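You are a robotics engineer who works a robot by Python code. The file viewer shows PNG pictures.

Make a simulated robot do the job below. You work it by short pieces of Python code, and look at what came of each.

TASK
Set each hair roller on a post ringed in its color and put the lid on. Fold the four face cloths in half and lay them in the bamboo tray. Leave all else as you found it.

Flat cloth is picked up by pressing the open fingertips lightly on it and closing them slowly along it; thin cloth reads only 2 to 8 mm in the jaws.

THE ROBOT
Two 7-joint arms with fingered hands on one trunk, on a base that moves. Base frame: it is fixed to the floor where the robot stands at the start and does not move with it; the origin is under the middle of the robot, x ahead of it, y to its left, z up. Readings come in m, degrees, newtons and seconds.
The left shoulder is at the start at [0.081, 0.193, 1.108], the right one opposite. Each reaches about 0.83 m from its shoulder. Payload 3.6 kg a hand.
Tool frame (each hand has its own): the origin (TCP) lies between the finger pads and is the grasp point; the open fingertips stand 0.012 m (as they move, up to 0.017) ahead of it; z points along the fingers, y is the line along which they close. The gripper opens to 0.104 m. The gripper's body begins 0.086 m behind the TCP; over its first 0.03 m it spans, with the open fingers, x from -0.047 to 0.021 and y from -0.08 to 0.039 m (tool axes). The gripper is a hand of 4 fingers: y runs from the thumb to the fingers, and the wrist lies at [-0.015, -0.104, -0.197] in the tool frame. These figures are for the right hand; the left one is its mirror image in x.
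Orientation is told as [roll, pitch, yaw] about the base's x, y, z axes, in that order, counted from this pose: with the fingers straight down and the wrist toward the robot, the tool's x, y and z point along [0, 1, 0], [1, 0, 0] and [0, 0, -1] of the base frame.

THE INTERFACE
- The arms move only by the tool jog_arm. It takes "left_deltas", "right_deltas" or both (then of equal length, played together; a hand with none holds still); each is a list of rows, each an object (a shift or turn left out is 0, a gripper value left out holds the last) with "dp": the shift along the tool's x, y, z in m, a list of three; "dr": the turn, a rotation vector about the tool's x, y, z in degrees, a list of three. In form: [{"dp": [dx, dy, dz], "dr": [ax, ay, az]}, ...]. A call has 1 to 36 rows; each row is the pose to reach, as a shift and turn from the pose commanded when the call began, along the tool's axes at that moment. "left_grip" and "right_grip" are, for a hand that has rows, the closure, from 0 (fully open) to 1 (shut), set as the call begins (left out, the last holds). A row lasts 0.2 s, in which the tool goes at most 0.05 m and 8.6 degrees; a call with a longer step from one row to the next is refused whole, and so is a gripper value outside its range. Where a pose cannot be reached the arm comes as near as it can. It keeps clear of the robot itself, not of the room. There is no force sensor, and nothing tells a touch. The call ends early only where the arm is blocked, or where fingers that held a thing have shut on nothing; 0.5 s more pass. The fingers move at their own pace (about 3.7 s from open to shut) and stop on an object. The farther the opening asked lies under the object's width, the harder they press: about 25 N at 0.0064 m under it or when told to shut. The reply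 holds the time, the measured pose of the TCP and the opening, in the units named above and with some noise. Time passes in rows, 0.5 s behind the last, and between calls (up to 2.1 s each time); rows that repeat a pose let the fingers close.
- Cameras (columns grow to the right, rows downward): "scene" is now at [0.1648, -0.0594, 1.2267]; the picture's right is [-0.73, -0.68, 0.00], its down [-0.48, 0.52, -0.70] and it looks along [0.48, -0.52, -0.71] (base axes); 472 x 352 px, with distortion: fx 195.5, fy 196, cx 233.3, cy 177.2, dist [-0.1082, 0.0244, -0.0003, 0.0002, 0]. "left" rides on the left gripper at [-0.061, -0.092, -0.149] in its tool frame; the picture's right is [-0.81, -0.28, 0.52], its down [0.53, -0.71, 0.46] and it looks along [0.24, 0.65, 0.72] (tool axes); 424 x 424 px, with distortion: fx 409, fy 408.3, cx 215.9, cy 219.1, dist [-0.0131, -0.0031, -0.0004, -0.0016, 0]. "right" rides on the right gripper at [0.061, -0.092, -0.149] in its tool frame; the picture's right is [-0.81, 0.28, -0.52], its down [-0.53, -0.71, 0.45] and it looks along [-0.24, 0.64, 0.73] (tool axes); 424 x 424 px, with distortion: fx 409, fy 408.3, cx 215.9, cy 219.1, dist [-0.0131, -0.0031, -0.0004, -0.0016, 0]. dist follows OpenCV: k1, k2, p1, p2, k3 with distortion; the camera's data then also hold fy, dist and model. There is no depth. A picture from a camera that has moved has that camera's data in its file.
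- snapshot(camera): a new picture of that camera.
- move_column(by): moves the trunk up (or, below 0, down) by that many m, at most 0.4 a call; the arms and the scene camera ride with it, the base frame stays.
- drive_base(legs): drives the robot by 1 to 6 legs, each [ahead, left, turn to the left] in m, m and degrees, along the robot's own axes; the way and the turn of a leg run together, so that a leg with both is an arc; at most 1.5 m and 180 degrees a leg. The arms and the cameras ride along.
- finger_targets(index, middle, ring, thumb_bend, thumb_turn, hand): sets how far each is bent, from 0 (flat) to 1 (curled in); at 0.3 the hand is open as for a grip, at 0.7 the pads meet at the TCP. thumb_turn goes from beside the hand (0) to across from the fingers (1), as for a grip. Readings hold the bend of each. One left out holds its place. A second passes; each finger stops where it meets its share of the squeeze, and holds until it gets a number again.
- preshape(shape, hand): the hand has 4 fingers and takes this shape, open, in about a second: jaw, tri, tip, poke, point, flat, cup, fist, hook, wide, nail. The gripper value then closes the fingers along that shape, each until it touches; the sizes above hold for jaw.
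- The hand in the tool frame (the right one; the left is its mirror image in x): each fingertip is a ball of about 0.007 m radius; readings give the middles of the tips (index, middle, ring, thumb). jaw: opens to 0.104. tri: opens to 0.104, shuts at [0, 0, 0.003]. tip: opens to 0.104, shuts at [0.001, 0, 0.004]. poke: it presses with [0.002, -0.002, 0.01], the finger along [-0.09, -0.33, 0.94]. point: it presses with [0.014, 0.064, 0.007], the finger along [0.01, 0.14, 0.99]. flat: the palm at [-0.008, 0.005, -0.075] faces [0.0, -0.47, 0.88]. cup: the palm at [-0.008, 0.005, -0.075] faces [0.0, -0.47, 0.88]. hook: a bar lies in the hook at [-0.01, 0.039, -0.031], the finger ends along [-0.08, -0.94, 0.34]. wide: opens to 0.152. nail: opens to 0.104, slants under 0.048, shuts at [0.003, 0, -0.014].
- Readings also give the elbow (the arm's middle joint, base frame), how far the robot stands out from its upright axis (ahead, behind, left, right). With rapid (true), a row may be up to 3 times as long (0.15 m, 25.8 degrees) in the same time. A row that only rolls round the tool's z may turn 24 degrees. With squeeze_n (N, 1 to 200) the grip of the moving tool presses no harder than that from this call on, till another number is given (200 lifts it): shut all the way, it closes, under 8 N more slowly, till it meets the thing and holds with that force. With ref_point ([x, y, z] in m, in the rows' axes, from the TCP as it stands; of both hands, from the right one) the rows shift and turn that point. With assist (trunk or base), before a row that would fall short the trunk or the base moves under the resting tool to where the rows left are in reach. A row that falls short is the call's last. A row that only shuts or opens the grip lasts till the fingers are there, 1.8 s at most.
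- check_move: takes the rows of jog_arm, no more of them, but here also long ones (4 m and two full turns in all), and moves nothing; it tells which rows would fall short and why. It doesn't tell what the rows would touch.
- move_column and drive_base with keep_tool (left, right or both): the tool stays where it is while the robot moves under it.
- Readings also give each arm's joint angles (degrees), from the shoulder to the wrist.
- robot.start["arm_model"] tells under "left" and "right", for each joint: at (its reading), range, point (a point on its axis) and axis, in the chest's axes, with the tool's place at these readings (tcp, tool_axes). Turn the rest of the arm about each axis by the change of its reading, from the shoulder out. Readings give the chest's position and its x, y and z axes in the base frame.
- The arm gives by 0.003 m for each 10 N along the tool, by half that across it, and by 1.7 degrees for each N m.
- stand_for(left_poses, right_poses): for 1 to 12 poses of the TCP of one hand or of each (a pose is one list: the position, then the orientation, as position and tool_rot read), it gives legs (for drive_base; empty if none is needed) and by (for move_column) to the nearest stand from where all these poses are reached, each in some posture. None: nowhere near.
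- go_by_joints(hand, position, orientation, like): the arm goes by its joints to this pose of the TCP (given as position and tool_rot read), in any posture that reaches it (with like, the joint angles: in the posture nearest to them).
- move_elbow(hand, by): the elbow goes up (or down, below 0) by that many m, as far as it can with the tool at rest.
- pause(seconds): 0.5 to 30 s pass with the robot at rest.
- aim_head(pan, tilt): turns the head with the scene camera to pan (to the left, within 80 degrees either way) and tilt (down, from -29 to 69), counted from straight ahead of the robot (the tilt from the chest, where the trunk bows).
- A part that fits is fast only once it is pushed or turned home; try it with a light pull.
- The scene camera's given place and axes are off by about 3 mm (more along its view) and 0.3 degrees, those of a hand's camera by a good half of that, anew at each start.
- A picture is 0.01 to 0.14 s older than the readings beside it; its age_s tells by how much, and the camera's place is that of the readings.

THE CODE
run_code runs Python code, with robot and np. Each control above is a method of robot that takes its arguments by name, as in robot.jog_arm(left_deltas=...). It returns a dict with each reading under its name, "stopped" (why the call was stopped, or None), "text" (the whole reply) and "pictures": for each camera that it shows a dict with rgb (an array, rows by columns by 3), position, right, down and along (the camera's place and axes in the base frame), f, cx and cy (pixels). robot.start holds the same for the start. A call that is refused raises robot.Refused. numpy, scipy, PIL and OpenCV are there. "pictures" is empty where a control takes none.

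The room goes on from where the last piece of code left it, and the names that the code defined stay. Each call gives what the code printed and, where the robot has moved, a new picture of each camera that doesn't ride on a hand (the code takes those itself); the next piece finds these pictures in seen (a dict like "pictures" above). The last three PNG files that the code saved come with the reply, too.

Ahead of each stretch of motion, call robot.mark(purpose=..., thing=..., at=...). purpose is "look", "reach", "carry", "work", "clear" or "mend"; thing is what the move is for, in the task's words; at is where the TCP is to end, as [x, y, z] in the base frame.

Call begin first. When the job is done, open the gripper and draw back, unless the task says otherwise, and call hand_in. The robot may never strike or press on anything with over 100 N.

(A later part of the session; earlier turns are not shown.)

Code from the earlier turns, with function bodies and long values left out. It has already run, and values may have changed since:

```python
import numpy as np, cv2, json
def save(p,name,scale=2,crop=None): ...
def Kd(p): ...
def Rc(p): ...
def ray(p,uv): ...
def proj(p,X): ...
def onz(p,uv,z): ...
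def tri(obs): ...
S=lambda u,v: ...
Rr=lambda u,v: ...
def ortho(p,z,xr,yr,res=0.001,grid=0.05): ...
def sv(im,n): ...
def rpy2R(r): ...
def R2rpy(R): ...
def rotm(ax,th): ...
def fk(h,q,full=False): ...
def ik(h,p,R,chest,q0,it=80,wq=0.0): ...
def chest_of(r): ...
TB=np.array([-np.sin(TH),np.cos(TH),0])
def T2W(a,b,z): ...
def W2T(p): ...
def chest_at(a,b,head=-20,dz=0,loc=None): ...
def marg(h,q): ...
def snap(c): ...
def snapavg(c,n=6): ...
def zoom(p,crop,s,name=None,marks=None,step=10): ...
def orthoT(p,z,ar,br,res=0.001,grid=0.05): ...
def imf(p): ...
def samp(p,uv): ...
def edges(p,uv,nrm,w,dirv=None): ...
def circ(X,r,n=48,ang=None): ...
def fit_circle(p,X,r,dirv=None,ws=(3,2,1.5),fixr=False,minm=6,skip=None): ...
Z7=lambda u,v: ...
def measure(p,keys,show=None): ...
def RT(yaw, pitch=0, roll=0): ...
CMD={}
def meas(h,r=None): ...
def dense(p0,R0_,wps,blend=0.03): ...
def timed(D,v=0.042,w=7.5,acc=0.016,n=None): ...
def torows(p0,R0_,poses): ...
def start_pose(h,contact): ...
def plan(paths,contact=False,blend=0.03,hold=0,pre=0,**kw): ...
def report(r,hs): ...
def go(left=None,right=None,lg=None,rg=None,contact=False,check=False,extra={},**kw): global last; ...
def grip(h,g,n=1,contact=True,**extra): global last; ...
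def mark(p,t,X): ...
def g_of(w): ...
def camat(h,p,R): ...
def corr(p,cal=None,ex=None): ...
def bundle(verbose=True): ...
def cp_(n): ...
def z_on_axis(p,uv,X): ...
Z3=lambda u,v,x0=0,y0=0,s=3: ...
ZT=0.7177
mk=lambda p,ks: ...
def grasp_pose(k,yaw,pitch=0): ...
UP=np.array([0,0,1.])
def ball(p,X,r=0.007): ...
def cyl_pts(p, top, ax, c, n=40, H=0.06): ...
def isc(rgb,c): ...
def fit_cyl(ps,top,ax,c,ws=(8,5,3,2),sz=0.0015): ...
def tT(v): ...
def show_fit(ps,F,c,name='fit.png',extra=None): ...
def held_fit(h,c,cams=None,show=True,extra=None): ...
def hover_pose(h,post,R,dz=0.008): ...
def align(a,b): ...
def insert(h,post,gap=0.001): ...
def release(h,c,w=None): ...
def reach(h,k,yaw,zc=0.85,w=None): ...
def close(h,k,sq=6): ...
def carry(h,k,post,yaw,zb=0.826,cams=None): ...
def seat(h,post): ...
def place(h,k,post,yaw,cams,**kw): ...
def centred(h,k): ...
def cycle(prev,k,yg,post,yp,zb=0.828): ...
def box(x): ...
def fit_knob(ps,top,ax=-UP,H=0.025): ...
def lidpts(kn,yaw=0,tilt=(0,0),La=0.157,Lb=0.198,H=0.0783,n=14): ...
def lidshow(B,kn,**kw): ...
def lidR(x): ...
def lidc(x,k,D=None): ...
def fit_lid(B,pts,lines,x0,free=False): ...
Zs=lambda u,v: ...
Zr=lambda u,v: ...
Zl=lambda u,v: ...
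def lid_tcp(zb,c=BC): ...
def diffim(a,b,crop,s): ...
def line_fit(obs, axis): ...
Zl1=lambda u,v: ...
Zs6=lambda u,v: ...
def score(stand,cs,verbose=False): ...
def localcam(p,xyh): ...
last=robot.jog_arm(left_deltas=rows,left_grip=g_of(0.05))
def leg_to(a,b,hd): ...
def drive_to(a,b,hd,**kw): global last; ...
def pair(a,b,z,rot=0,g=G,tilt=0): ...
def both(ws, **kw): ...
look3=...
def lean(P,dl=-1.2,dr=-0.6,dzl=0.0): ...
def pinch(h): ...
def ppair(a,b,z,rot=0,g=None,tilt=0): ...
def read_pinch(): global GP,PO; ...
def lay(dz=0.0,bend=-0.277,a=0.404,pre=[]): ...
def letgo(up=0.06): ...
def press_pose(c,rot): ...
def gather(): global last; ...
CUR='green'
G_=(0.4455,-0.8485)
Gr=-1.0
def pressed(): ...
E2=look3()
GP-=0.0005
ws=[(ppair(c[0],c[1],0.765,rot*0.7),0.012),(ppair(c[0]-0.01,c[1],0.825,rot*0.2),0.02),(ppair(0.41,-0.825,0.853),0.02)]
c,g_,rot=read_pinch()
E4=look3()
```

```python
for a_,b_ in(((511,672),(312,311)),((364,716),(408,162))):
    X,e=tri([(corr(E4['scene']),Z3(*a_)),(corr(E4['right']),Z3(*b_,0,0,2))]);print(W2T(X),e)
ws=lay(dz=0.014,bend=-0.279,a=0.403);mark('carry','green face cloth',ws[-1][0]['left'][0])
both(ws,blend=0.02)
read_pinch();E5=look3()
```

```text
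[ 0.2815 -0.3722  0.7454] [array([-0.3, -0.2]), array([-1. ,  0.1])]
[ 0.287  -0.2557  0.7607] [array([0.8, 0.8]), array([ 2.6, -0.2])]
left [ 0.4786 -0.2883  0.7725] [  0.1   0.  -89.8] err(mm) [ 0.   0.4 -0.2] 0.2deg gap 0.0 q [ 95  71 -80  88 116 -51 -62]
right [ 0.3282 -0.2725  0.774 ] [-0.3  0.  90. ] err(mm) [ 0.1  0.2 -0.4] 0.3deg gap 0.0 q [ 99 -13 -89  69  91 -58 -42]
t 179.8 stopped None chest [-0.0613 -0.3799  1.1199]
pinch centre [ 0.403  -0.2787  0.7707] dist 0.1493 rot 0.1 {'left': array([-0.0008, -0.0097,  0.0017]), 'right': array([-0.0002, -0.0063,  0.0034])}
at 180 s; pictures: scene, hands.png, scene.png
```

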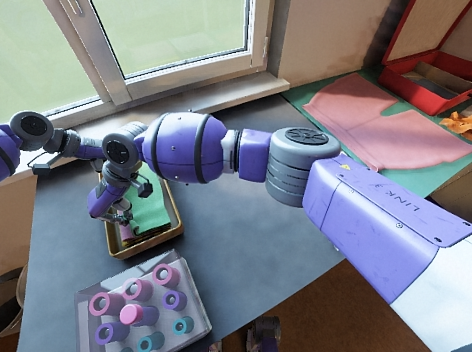

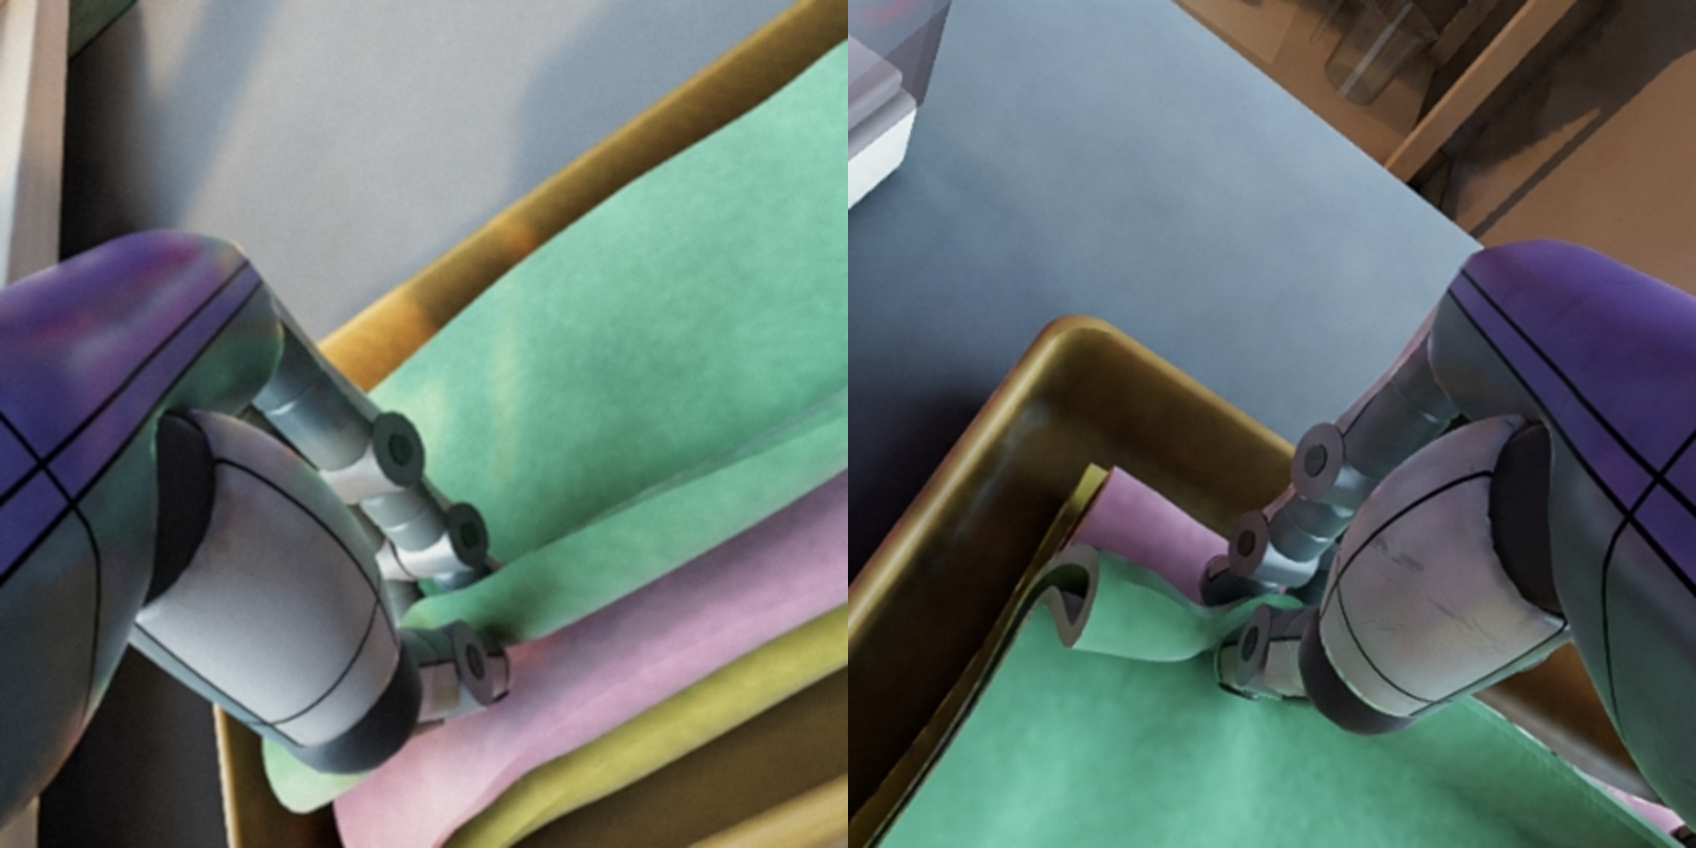

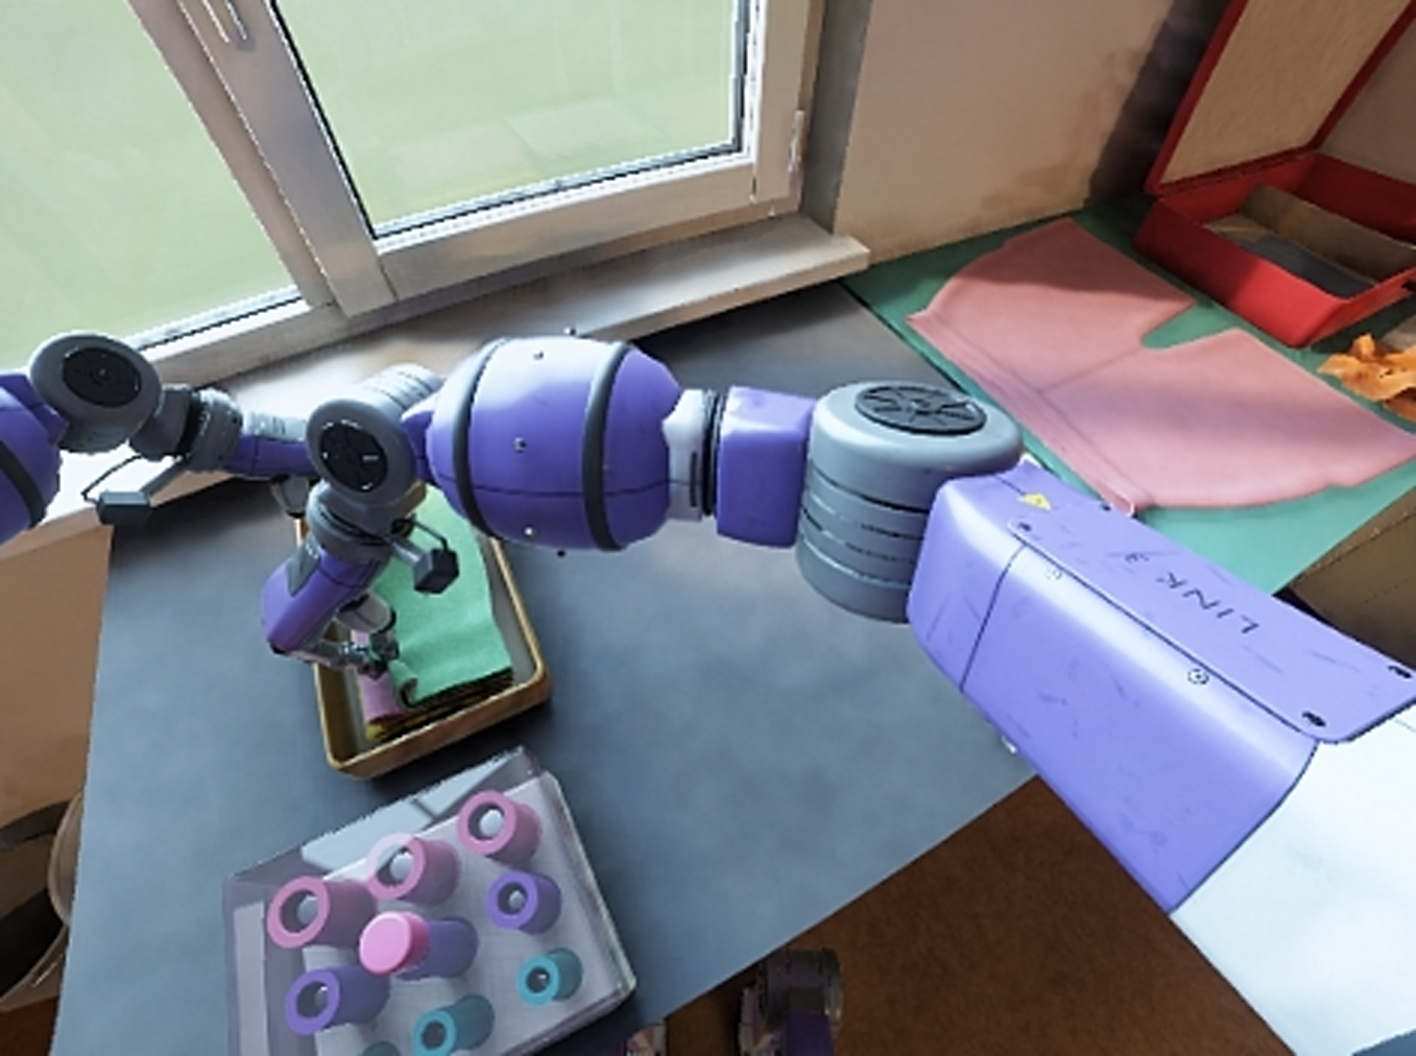

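```python
def letgo2(up=0.058,wipe=0.028):
    P={h:meas(h) for h in('left','right')};mark('clear',CUR+' face cloth',P['left'][0]+up*UP)
    pl,Rl=P['left'];pr,Rr_=P['right']
    go(left=[(pl+0.012*UP+0.01*TB,Rl,0.008),(pl+up*UP+0.01*TB,Rl,0.02)],right=[(pr+0.011*UP+wipe*TB,Rr_,0.012),(pr+up*UP+wipe*TB,Rr_,0.02)],pre=4,blend=0.008,lg=g_of(0.024),rg=g_of(0.024))
letgo2();E6=look3()
```

```text
left [ 0.4782 -0.2778  0.8313] [  0.1   0.1 -89.8] err(mm) [-0.3  0.5  0.8] 0.1deg gap 0.0238 q [103  76 -81  92 116 -57 -58]
right [ 0.3285 -0.2442  0.8322] [-0.3  0.  90. ] err(mm) [0.3 0.3 0.2] 0.0deg gap 0.0267 q [106 -17 -86  69  93 -61 -37]
t 183.0 stopped None chest [-0.061  -0.38    1.1184]
at 183 s; pictures: scene, hands.png, scene.png
```

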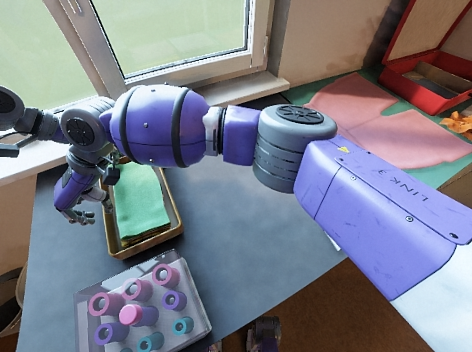

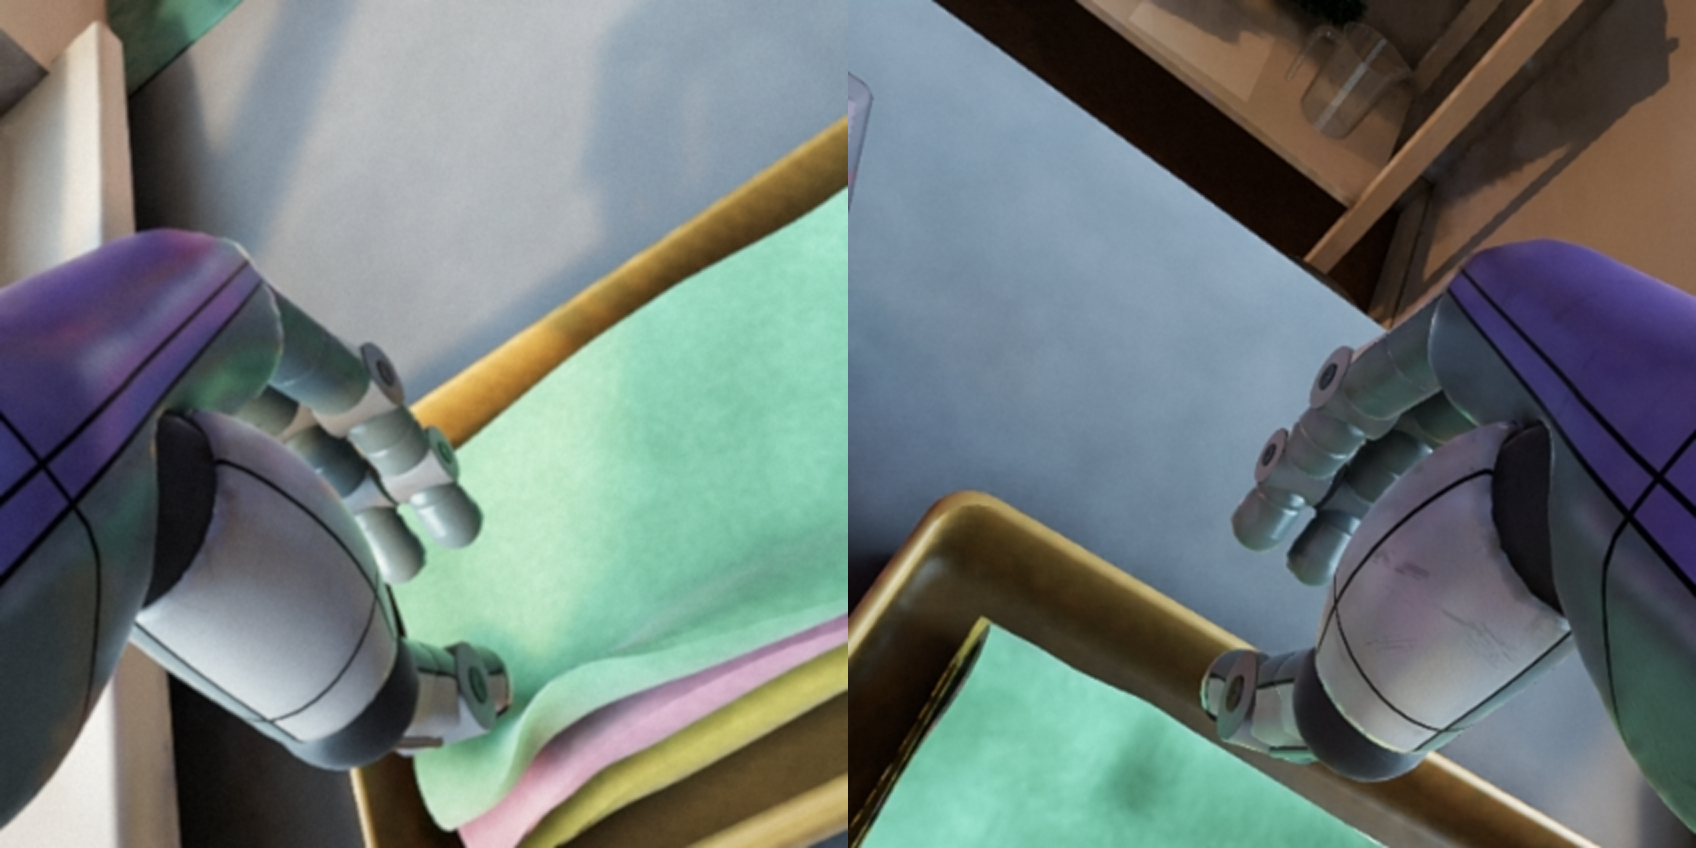

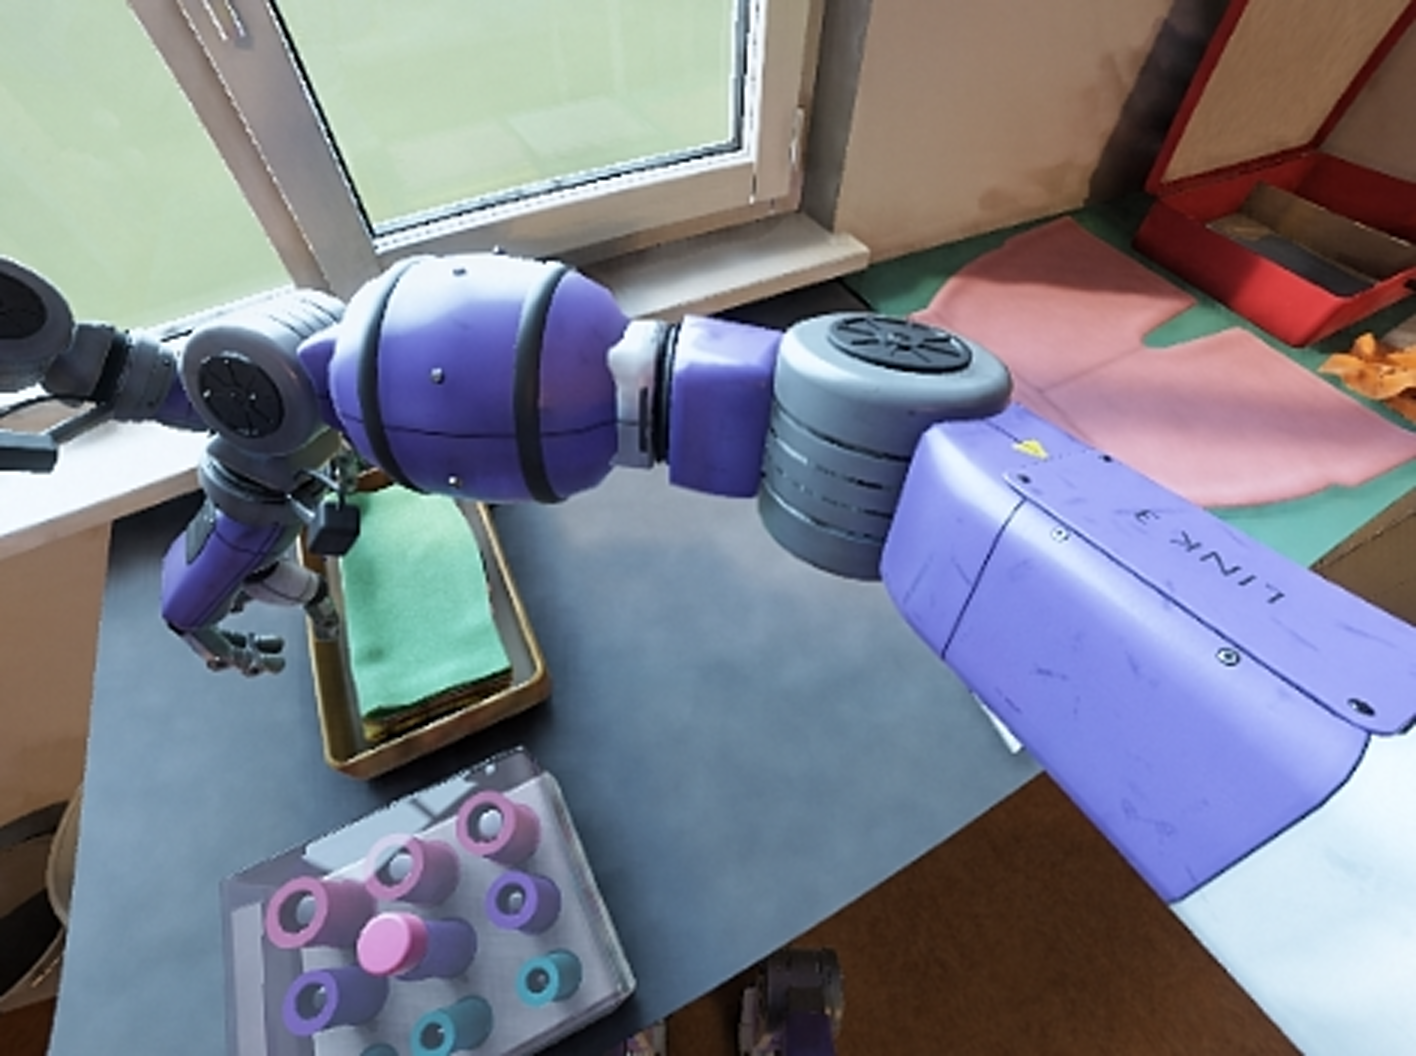

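```python
p=corr(E6['left'])
for z in(0.76,0.77,0.78): print(z,[W2T(onz(p,Z3(*uv,0,0,2),z)).round(3) for uv in((560,678),(520,740),(450,830),(700,640),(620,700))])
zoom(E6['left'],(180,260,424,424),5,'a.png',step=20)
zoom(E6['scene'],(90,140,190,260),8,'b.png',step=10)
```

```text
0.76 [array([ 0.48 , -0.277,  0.76 ]), array([ 0.498, -0.267,  0.76 ]), array([ 0.527, -0.254,  0.76 ]), array([ 0.44 , -0.268,  0.76 ]), array([ 0.467, -0.264,  0.76 ])]
0.77 [array([ 0.477, -0.273,  0.77 ]), array([ 0.494, -0.263,  0.77 ]), array([ 0.522, -0.25 ,  0.77 ]), array([ 0.439, -0.264,  0.77 ]), array([ 0.465, -0.26 ,  0.77 ])]
0.78 [array([ 0.474, -0.269,  0.78 ]), array([ 0.491, -0.259,  0.78 ]), array([ 0.517, -0.247,  0.78 ]), array([ 0.438, -0.26 ,  0.78 ]), array([ 0.462, -0.257,  0.78 ])]
at 183 s; pictures: a.png, b.png
```

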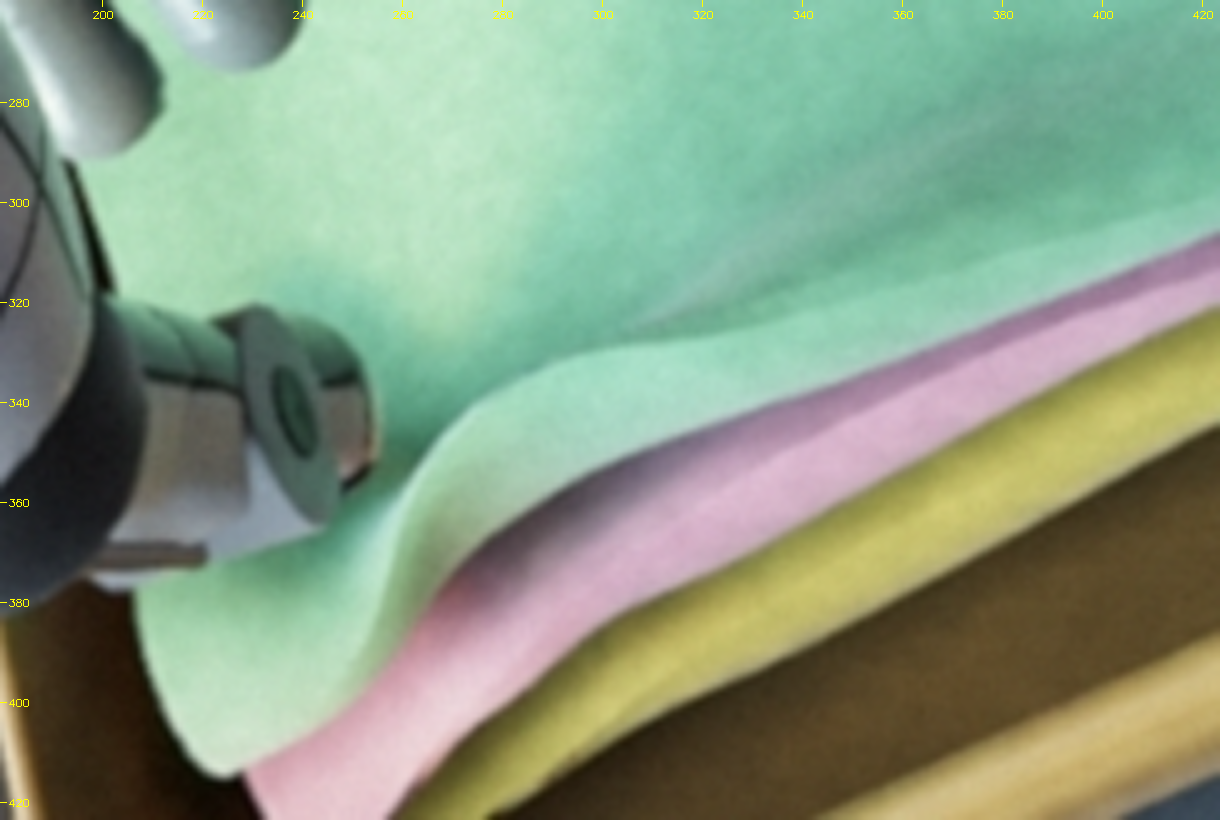

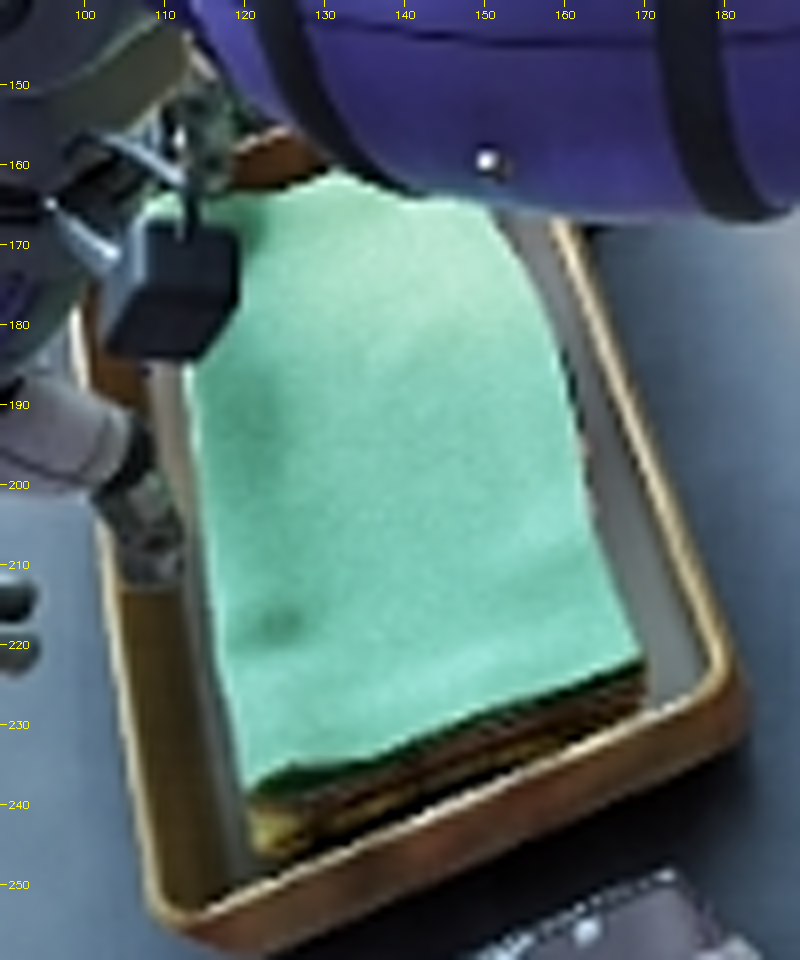

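```python
Rl=RT(-90);tp=T2W(0.479,-0.277,0.764)
mark('work','green face cloth',tp)
go(left=[(T2W(0.479,-0.318,0.802),Rl),(T2W(0.479,-0.318,0.774),Rl,0.015),(T2W(0.479,-0.284,0.772),Rl,0.012),(tp,Rl,0.006)],blend=[0.015,0.008,0.005])
D1=snapavg('left',3)
mark('clear','green face cloth',tp+0.066*UP)
go(left=[(T2W(0.479,-0.277,0.83),Rl,0.025)])
D2=snapavg('left',3)
sv(np.hstack([zoom(D1,(0,0,424,424),2,step=0),zoom(D2,(0,0,424,424),2,step=0)]),'hands.png')
```

```text
left [ 0.4794 -0.2779  0.7637] [  0.1   0.  -90.3] err(mm) [ 0.4 -0.9 -0.3] 0.3deg gap 0.0238 q [ 94  72 -81  86 118 -51 -66]
t 184.9 stopped None chest [-0.0611 -0.38    1.1184]
left [ 0.4788 -0.2762  0.8295] [  0.1   0.1 -89.9] err(mm) [-0.2  0.8 -0.5] 0.2deg gap 0.024 q [102  76 -80  92 116 -58 -59]
t 186.2 stopped None chest [-0.0612 -0.3798  1.1193]
at 186 s; pictures: scene, hands.png
```

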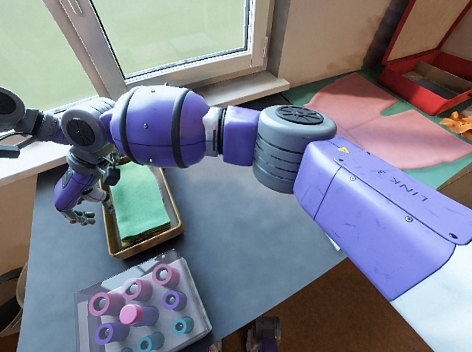

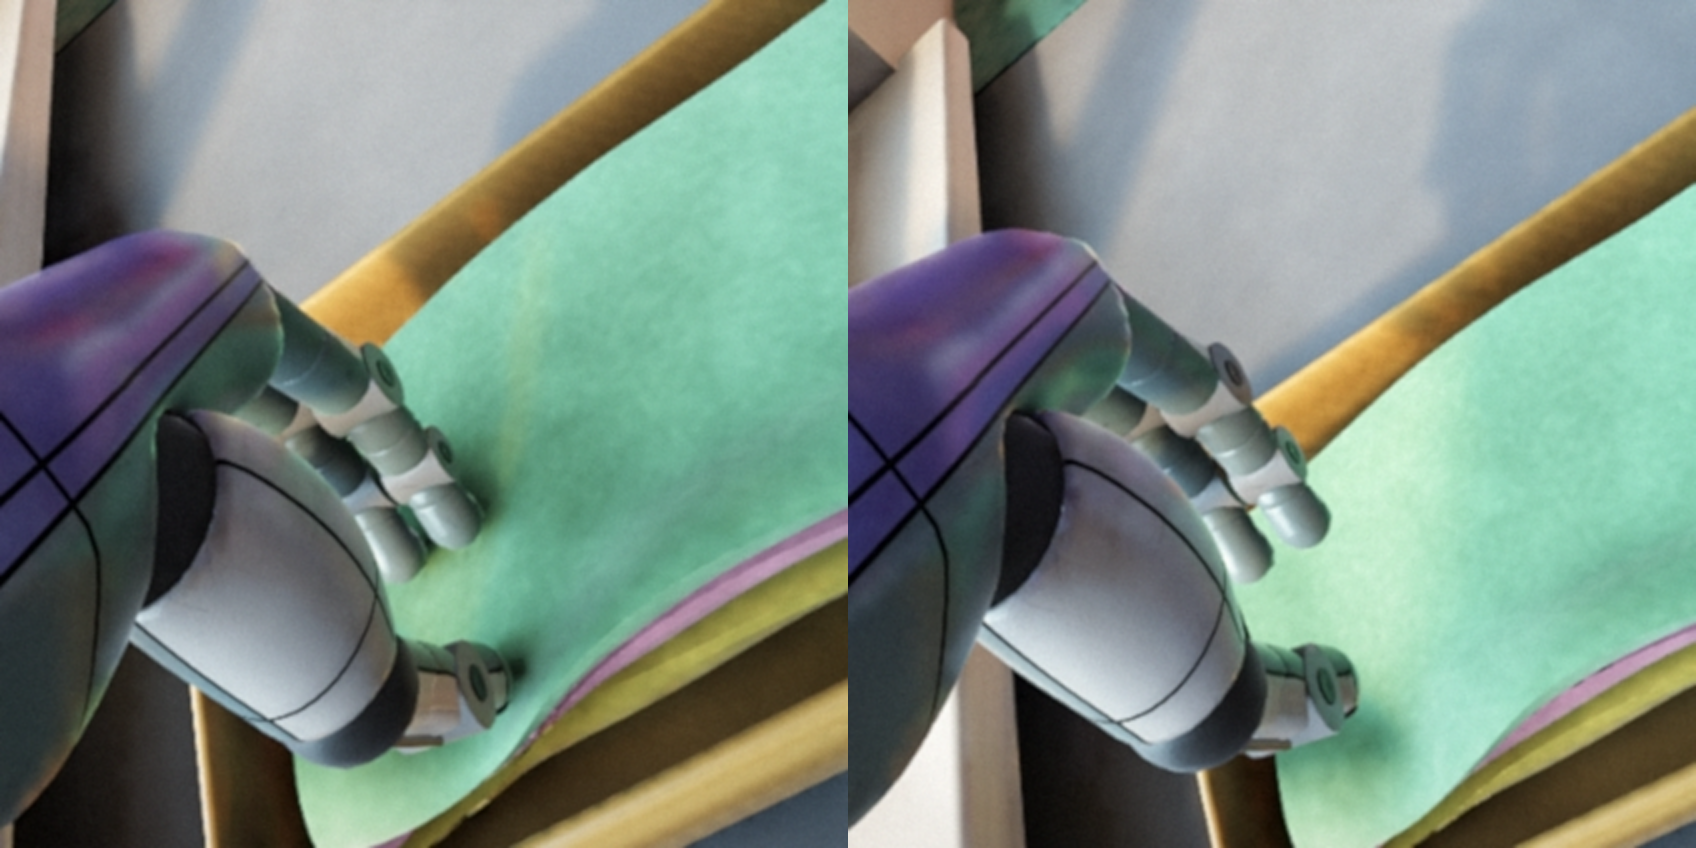

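```python
W_=(0.155,-0.8505);Wr=-2.2
def pair0(a,b,z): return pair(a,b,z)
cs=[(0.155,-0.8505,0.731),(0.165,-0.84,0.85),(0.403,-0.55,0.86),(0.403,-0.279,0.78),(0.403,-0.27,0.84)]
for s_ in((-0.1172,-0.3502,-27.2),(-0.118,-0.385,-27),(-0.118,-0.40,-24)):
    print(s_);score(s_,cs,True)
ws=[(pair(0.37,-0.50,0.83),None),(pair(W_[0]+0.01,W_[1]+0.01,0.785,Wr),None),(lean(pair(*W_,0.748,Wr),-1.0,-0.6),0.018),(press_pose(W_,Wr),0.006)]
both(ws,check=True,blend=[0.05,0.025,0.005]);
```

```text
(-0.1172, -0.3502, -27.2)
left (0.155, -0.8505, 0.731) [ 98. -22. -86.  30.  71. -42.  -8.] 0.041 elbow [ 0.2  -0.46  1.  ]
left (0.165, -0.84, 0.85) [109. -16. -82.  52.  70. -55.   5.] 0.000 elbow [ 0.25 -0.45  1.05]
left (0.403, -0.55, 0.86) [105.  35. -70.  76.  90. -62. -28.] 0.000 elbow [ 0.35 -0.2   1.04]
left (0.403, -0.279, 0.78) [ 81.  71. -60.  88. 110. -57. -60.] 0.000 elbow [ 0.26 -0.01  1.04]
left (0.403, -0.27, 0.84) [ 83.  75. -55.  92. 110. -64. -56.] 0.000 elbow [0.26 0.   1.05]
right (0.155, -0.8505, 0.731) [  83.   69.  -71.   82.  115.  -83. -113.] 0.000 elbow [-0.16 -0.86  1.03]
right (0.165, -0.84, 0.85) [  94.   74.  -66.   92.  119.  -94. -100.] 0.000 elbow [-0.17 -0.87  1.07]
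right (0.403, -0.55, 0.86) [104.  22. -72.  83. 104. -80. -61.] 0.000 elbow [ 0.08 -0.77  1.02]
right (0.403, -0.279, 0.78) [ 96. -12. -84.  70.  86. -63. -42.] 0.000 elbow [ 0.15 -0.6   0.98]
right (0.403, -0.27, 0.84) [103. -13. -81.  74.  89. -66. -37.] 0.000 elbow [ 0.16 -0.6   1.01]
(-0.118, -0.385, -27)
left (0.155, -0.8505, 0.731) [ 99. -13. -91.  52.  66. -43.   6.] 0.000 elbow [ 0.24 -0.46  0.99]
left (0.165, -0.84, 0.85) [109.  -7. -83.  66.  67. -56.  12.] 0.000 elbow [ 0.28 -0.45  1.04]
left (0.403, -0.55, 0.86) [104.  41. -70.  81.  93. -62. -29.] 0.000 elbow [ 0.34 -0.2   1.04]
left (0.403, -0.279, 0.78) [ 79.  75. -61.  87. 115. -58. -66.] 0.000 elbow [ 0.25 -0.03  1.05]
left (0.403, -0.27, 0.84) [ 82.  78. -55.  90. 115. -65. -62.] 0.000 elbow [ 0.25 -0.02  1.06]
right (0.155, -0.8505, 0.731) [  82.   70.  -71.   90.  114.  -79. -107.] 0.000 elbow [-0.17 -0.89  1.03]
right (0.165, -0.84, 0.85) [ 92.  75. -65. 100. 119. -90. -94.] 0.000 elbow [-0.18 -0.9   1.07]
right (0.403, -0.55, 0.86) [104.  19. -72.  85. 102. -78. -56.] 0.000 elbow [ 0.09 -0.79  1.02]
right (0.403, -0.279, 0.78) [ 96. -18. -84.  65.  85. -62. -41.] 0.000 elbow [ 0.15 -0.6   0.98]
right (0.403, -0.27, 0.84) [103. -19. -82.  68.  88. -65. -36.] 0.000 elbow [ 0.17 -0.6   1.02]
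(-0.118, -0.4, -24)
left (0.155, -0.8505, 0.731) [ 98. -14. -91.  53.  65. -43.   6.] 0.000 elbow [ 0.24 -0.46  0.99]
left (0.165, -0.84, 0.85) [108.  -9. -83.  68.  67. -57.  11.] 0.000 elbow [ 0.27 -0.45  1.04]
left (0.403, -0.55, 0.86) [104.  38. -70.  79.  93. -63. -31.] 0.000 elbow [ 0.33 -0.2   1.04]
left (0.403, -0.279, 0.78) [ 81.  71. -60.  84. 113. -61. -67.] 0.000 elbow [ 0.25 -0.04  1.04]
left (0.403, -0.27, 0.84) [ 83.  74. -54.  88. 113. -68. -63.] 0.000 elbow [ 0.24 -0.03  1.05]
right (0.155, -0.8505, 0.731) [  79.   75.  -71.   96.  116.  -74. -106.] 0.000 elbow [-0.17 -0.91  1.04]
right (0.165, -0.84, 0.85) [ 88.  81. -63. 105. 120. -86. -93.] 0.000 elbow [-0.18 -0.91  1.08]
right (0.403, -0.55, 0.86) [102.  22. -71.  88. 100. -77. -53.] 0.000 elbow [ 0.1  -0.81  1.02]
right (0.403, -0.279, 0.78) [ 96. -16. -84.  67.  83. -62. -38.] 0.000 elbow [ 0.16 -0.61  0.98]
right (0.403, -0.27, 0.84) [103. -17. -81.  70.  87. -65. -33.] 0.000 elbow [ 0.18 -0.61  1.02]
22 rows; left hand would fall short: row 21, 22 (row 21: joint 2 at its end (1 is at the shoulder); short by 0.006 m and 0.0 degrees; the last pose is in reach with the trunk moved by -0.2 m; with assist the robot looks for a place from which the rows are in reach)
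left fingertips at the last pose, as now bent (base frame): [[0.383, -1.071, 0.731], [0.4, -1.078, 0.73], [0.425, -1.058, 0.79], [0.406, -1.038, 0.731]]
right fingertips at the last pose, as now bent (base frame): [[0.258, -0.978, 0.728], [0.275, -0.985, 0.728], [0.28, -1.015, 0.787], [0.252, -1.017, 0.729]]
at 186 s; pictures: scene
```

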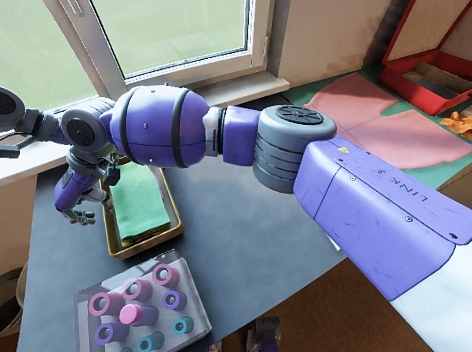

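```python
CUR='white';mark('reach','white face cloth',press_pose(W_,Wr)['left'][0])
drive_to(-0.116,-0.39,-25)
ws=[(pair(0.36,-0.52,0.835),None),(pair(W_[0]+0.01,W_[1]+0.01,0.785,Wr),None),(lean(pair(*W_,0.748,Wr),-1.0,-0.6),0.018),(press_pose(W_,Wr),0.006)]
S_,out=plan({h:[(*w[h],v) for w,v in ws] for h in('left','right')},False,blend=[0.05,0.025,0.005])
chk=robot.check_move(**{h+'_deltas':torows(*S_[h],out[h]) for h in out})['text'];print(chk[:300])
if chk.startswith('every row'):
    both(ws,blend=[0.05,0.025,0.005],lg=g_of(0.051),rg=g_of(0.052))
    F0=snapavg('scene',3)
    ok=pressed()
    F1=look3()
    sv(np.hstack([orthoT(corr(F1[k]),ZT+0.004,(W_[0]-0.175,W_[0]+0.175),(W_[1]-0.175,W_[1]+0.175),0.0007,0.05) for k in('scene','left','right')]),'c.png')
```

```text
left [ 0.4768 -0.2942  0.8294] [  0.    0.  -87.7]  gap 0.024 q [102  76 -80  92 116 -58 -59]
right [ 0.3253 -0.2678  0.832 ] [-0.3  0.  92.2]  gap 0.0267 q [105 -17 -86  69  93 -61 -37]
t 187.5 stopped None chest [-0.0588 -0.4185  1.1194]
leg [0.0187, -0.0355, 2.2] stand [-0.1177 -0.393 ] -25.2 took 1.3
every row is in reach
left fingertips at the last pose, as now bent (base frame): [[0.384, -1.069, 0.726], [0.4, -1.076, 0.726], [0.425, -1.057, 0.786], [0.407, -1.037, 0.727]]
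right fingertips at the last pose, as now bent (base frame): [[0.259, -0.978, 0.726], [0.276, -0.984, 0.726], [0.281, -1.01
left [ 0.2292 -0.8537  0.7342] [  0.1  -0.9 -92.1] err(mm) [-0.7 -0.3  3.6] 0.2deg gap 0.0495 q [100 -15 -93  50  70 -41   2]
right [ 0.0797 -0.8475  0.7331] [-0.3 -0.5 87.7] err(mm) [-0.4  0.2  2.8] 0.3deg gap 0.052 q [  87   75  -80   94  119  -73 -107]
t 192.1 stopped None chest [-0.0594 -0.4178  1.1187]
press mm [3.6 2.8] 0.0495 0.052
at 192 s; pictures: scene, hands.png, scene.png, c.png
```

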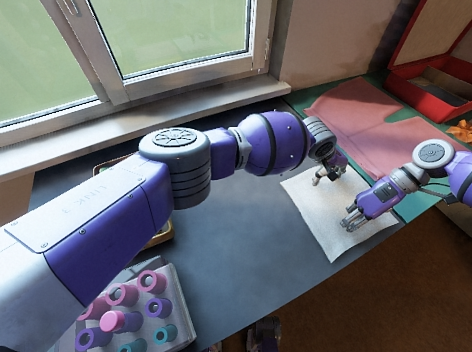

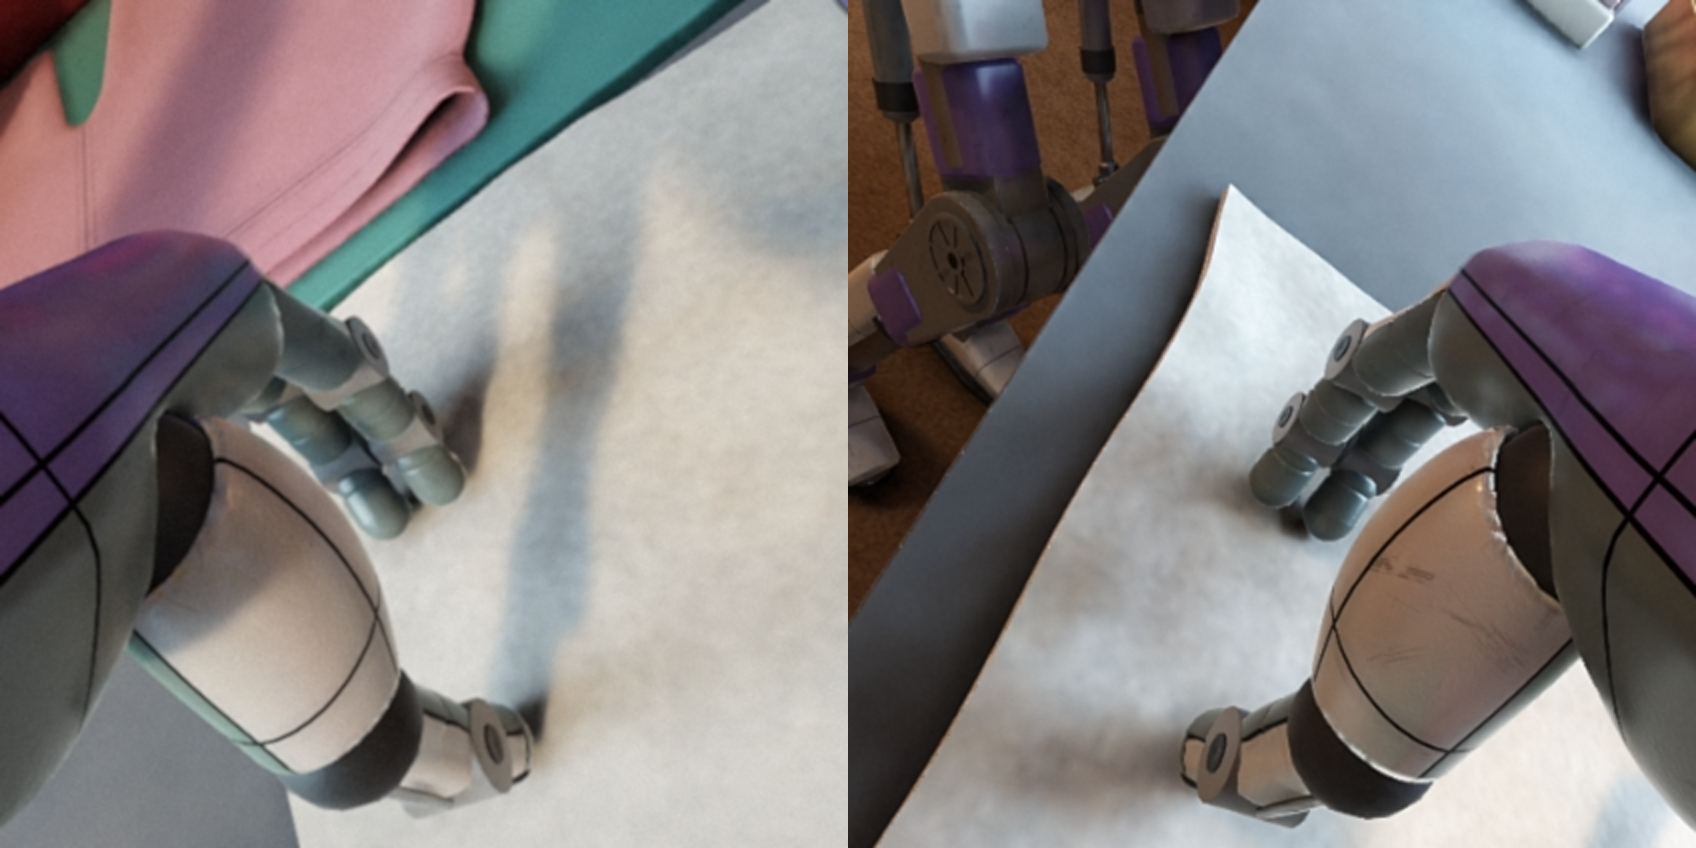

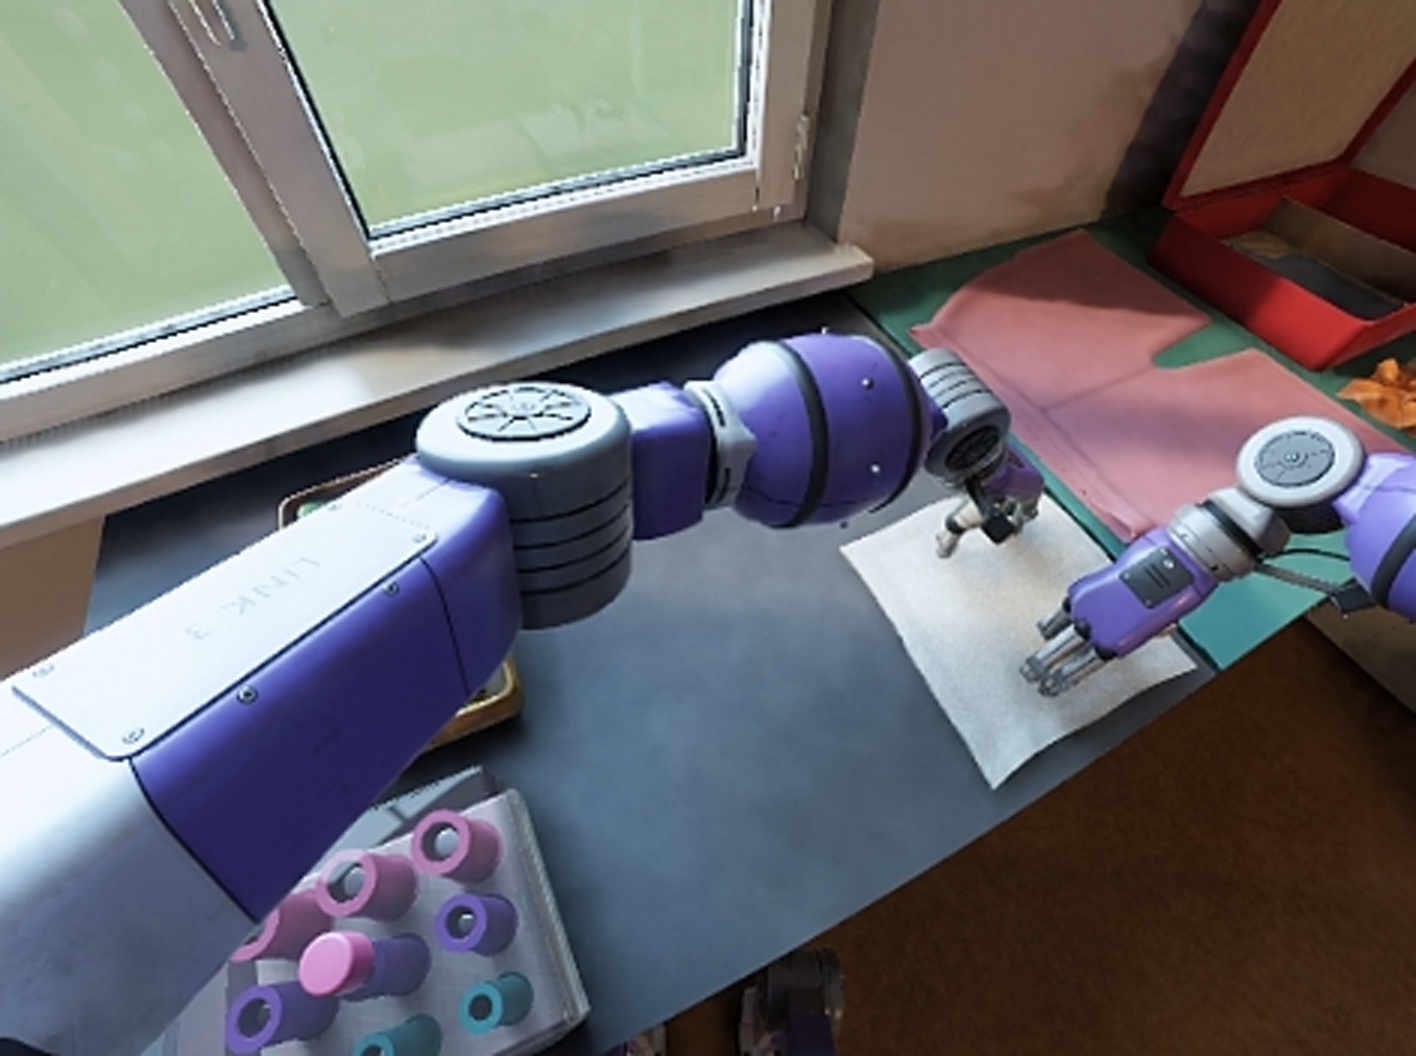

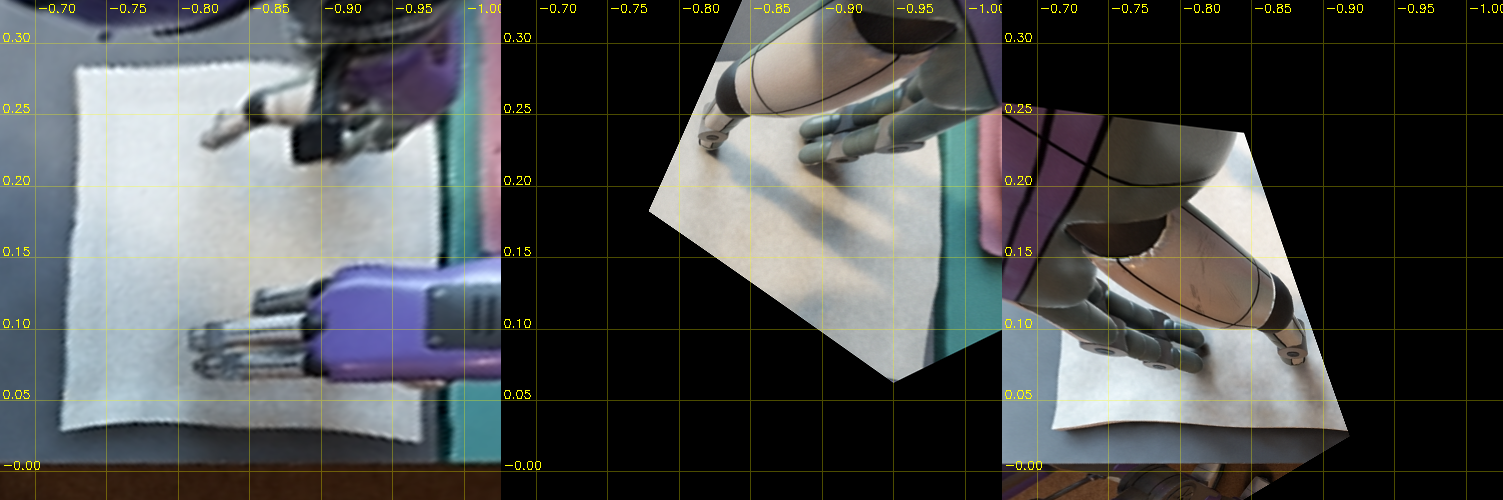

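```python
c,GP,rot=gather();print(last['left_fingertips'],last['right_fingertips'])
F2=look3()
sv(np.hstack([orthoT(corr(F2[k]),ZT+0.004,(W_[0]-0.175,W_[0]+0.175),(W_[1]-0.175,W_[1]+0.175),0.0007,0.05) for k in('scene','left','right')]),'c.png')
```

```text
left [ 0.2298 -0.8529  0.7333] [  0.1  -0.8 -92.1] err(mm) [-0.2  0.4  2.7] 0.2deg gap 0.0 q [100 -15 -93  50  70 -41   2]
right [ 0.0817 -0.8465  0.7338] [-0.6 -0.5 87.7] err(mm) [1.7 1.1 3.5] 0.6deg gap 0.0005 q [  87   75  -80   94  119  -72 -107]
t 196.6 stopped None chest [-0.0591 -0.4174  1.1186]
pinch centre [ 0.1555 -0.8469  0.7311] dist 0.1491 rot 3.6 {'left': array([-0.0002, -0.0108,  0.0016]), 'right': array([ 0.0004, -0.0052,  0.003 ])}
[[-0.0084, -0.0033, 0.0013], [0.0092, -0.004, 0.0023], [0.0248, -0.0042, -0.0644], [-0.0009, -0.0179, 0.0015]] [[0.007, 0.0035, 0.0038], [-0.0088, 0.0017, 0.0036], [-0.0254, -0.0036, -0.0662], [0.0018, -0.013, 0.0022]]
at 197 s; pictures: scene, hands.png, scene.png, c.png
```

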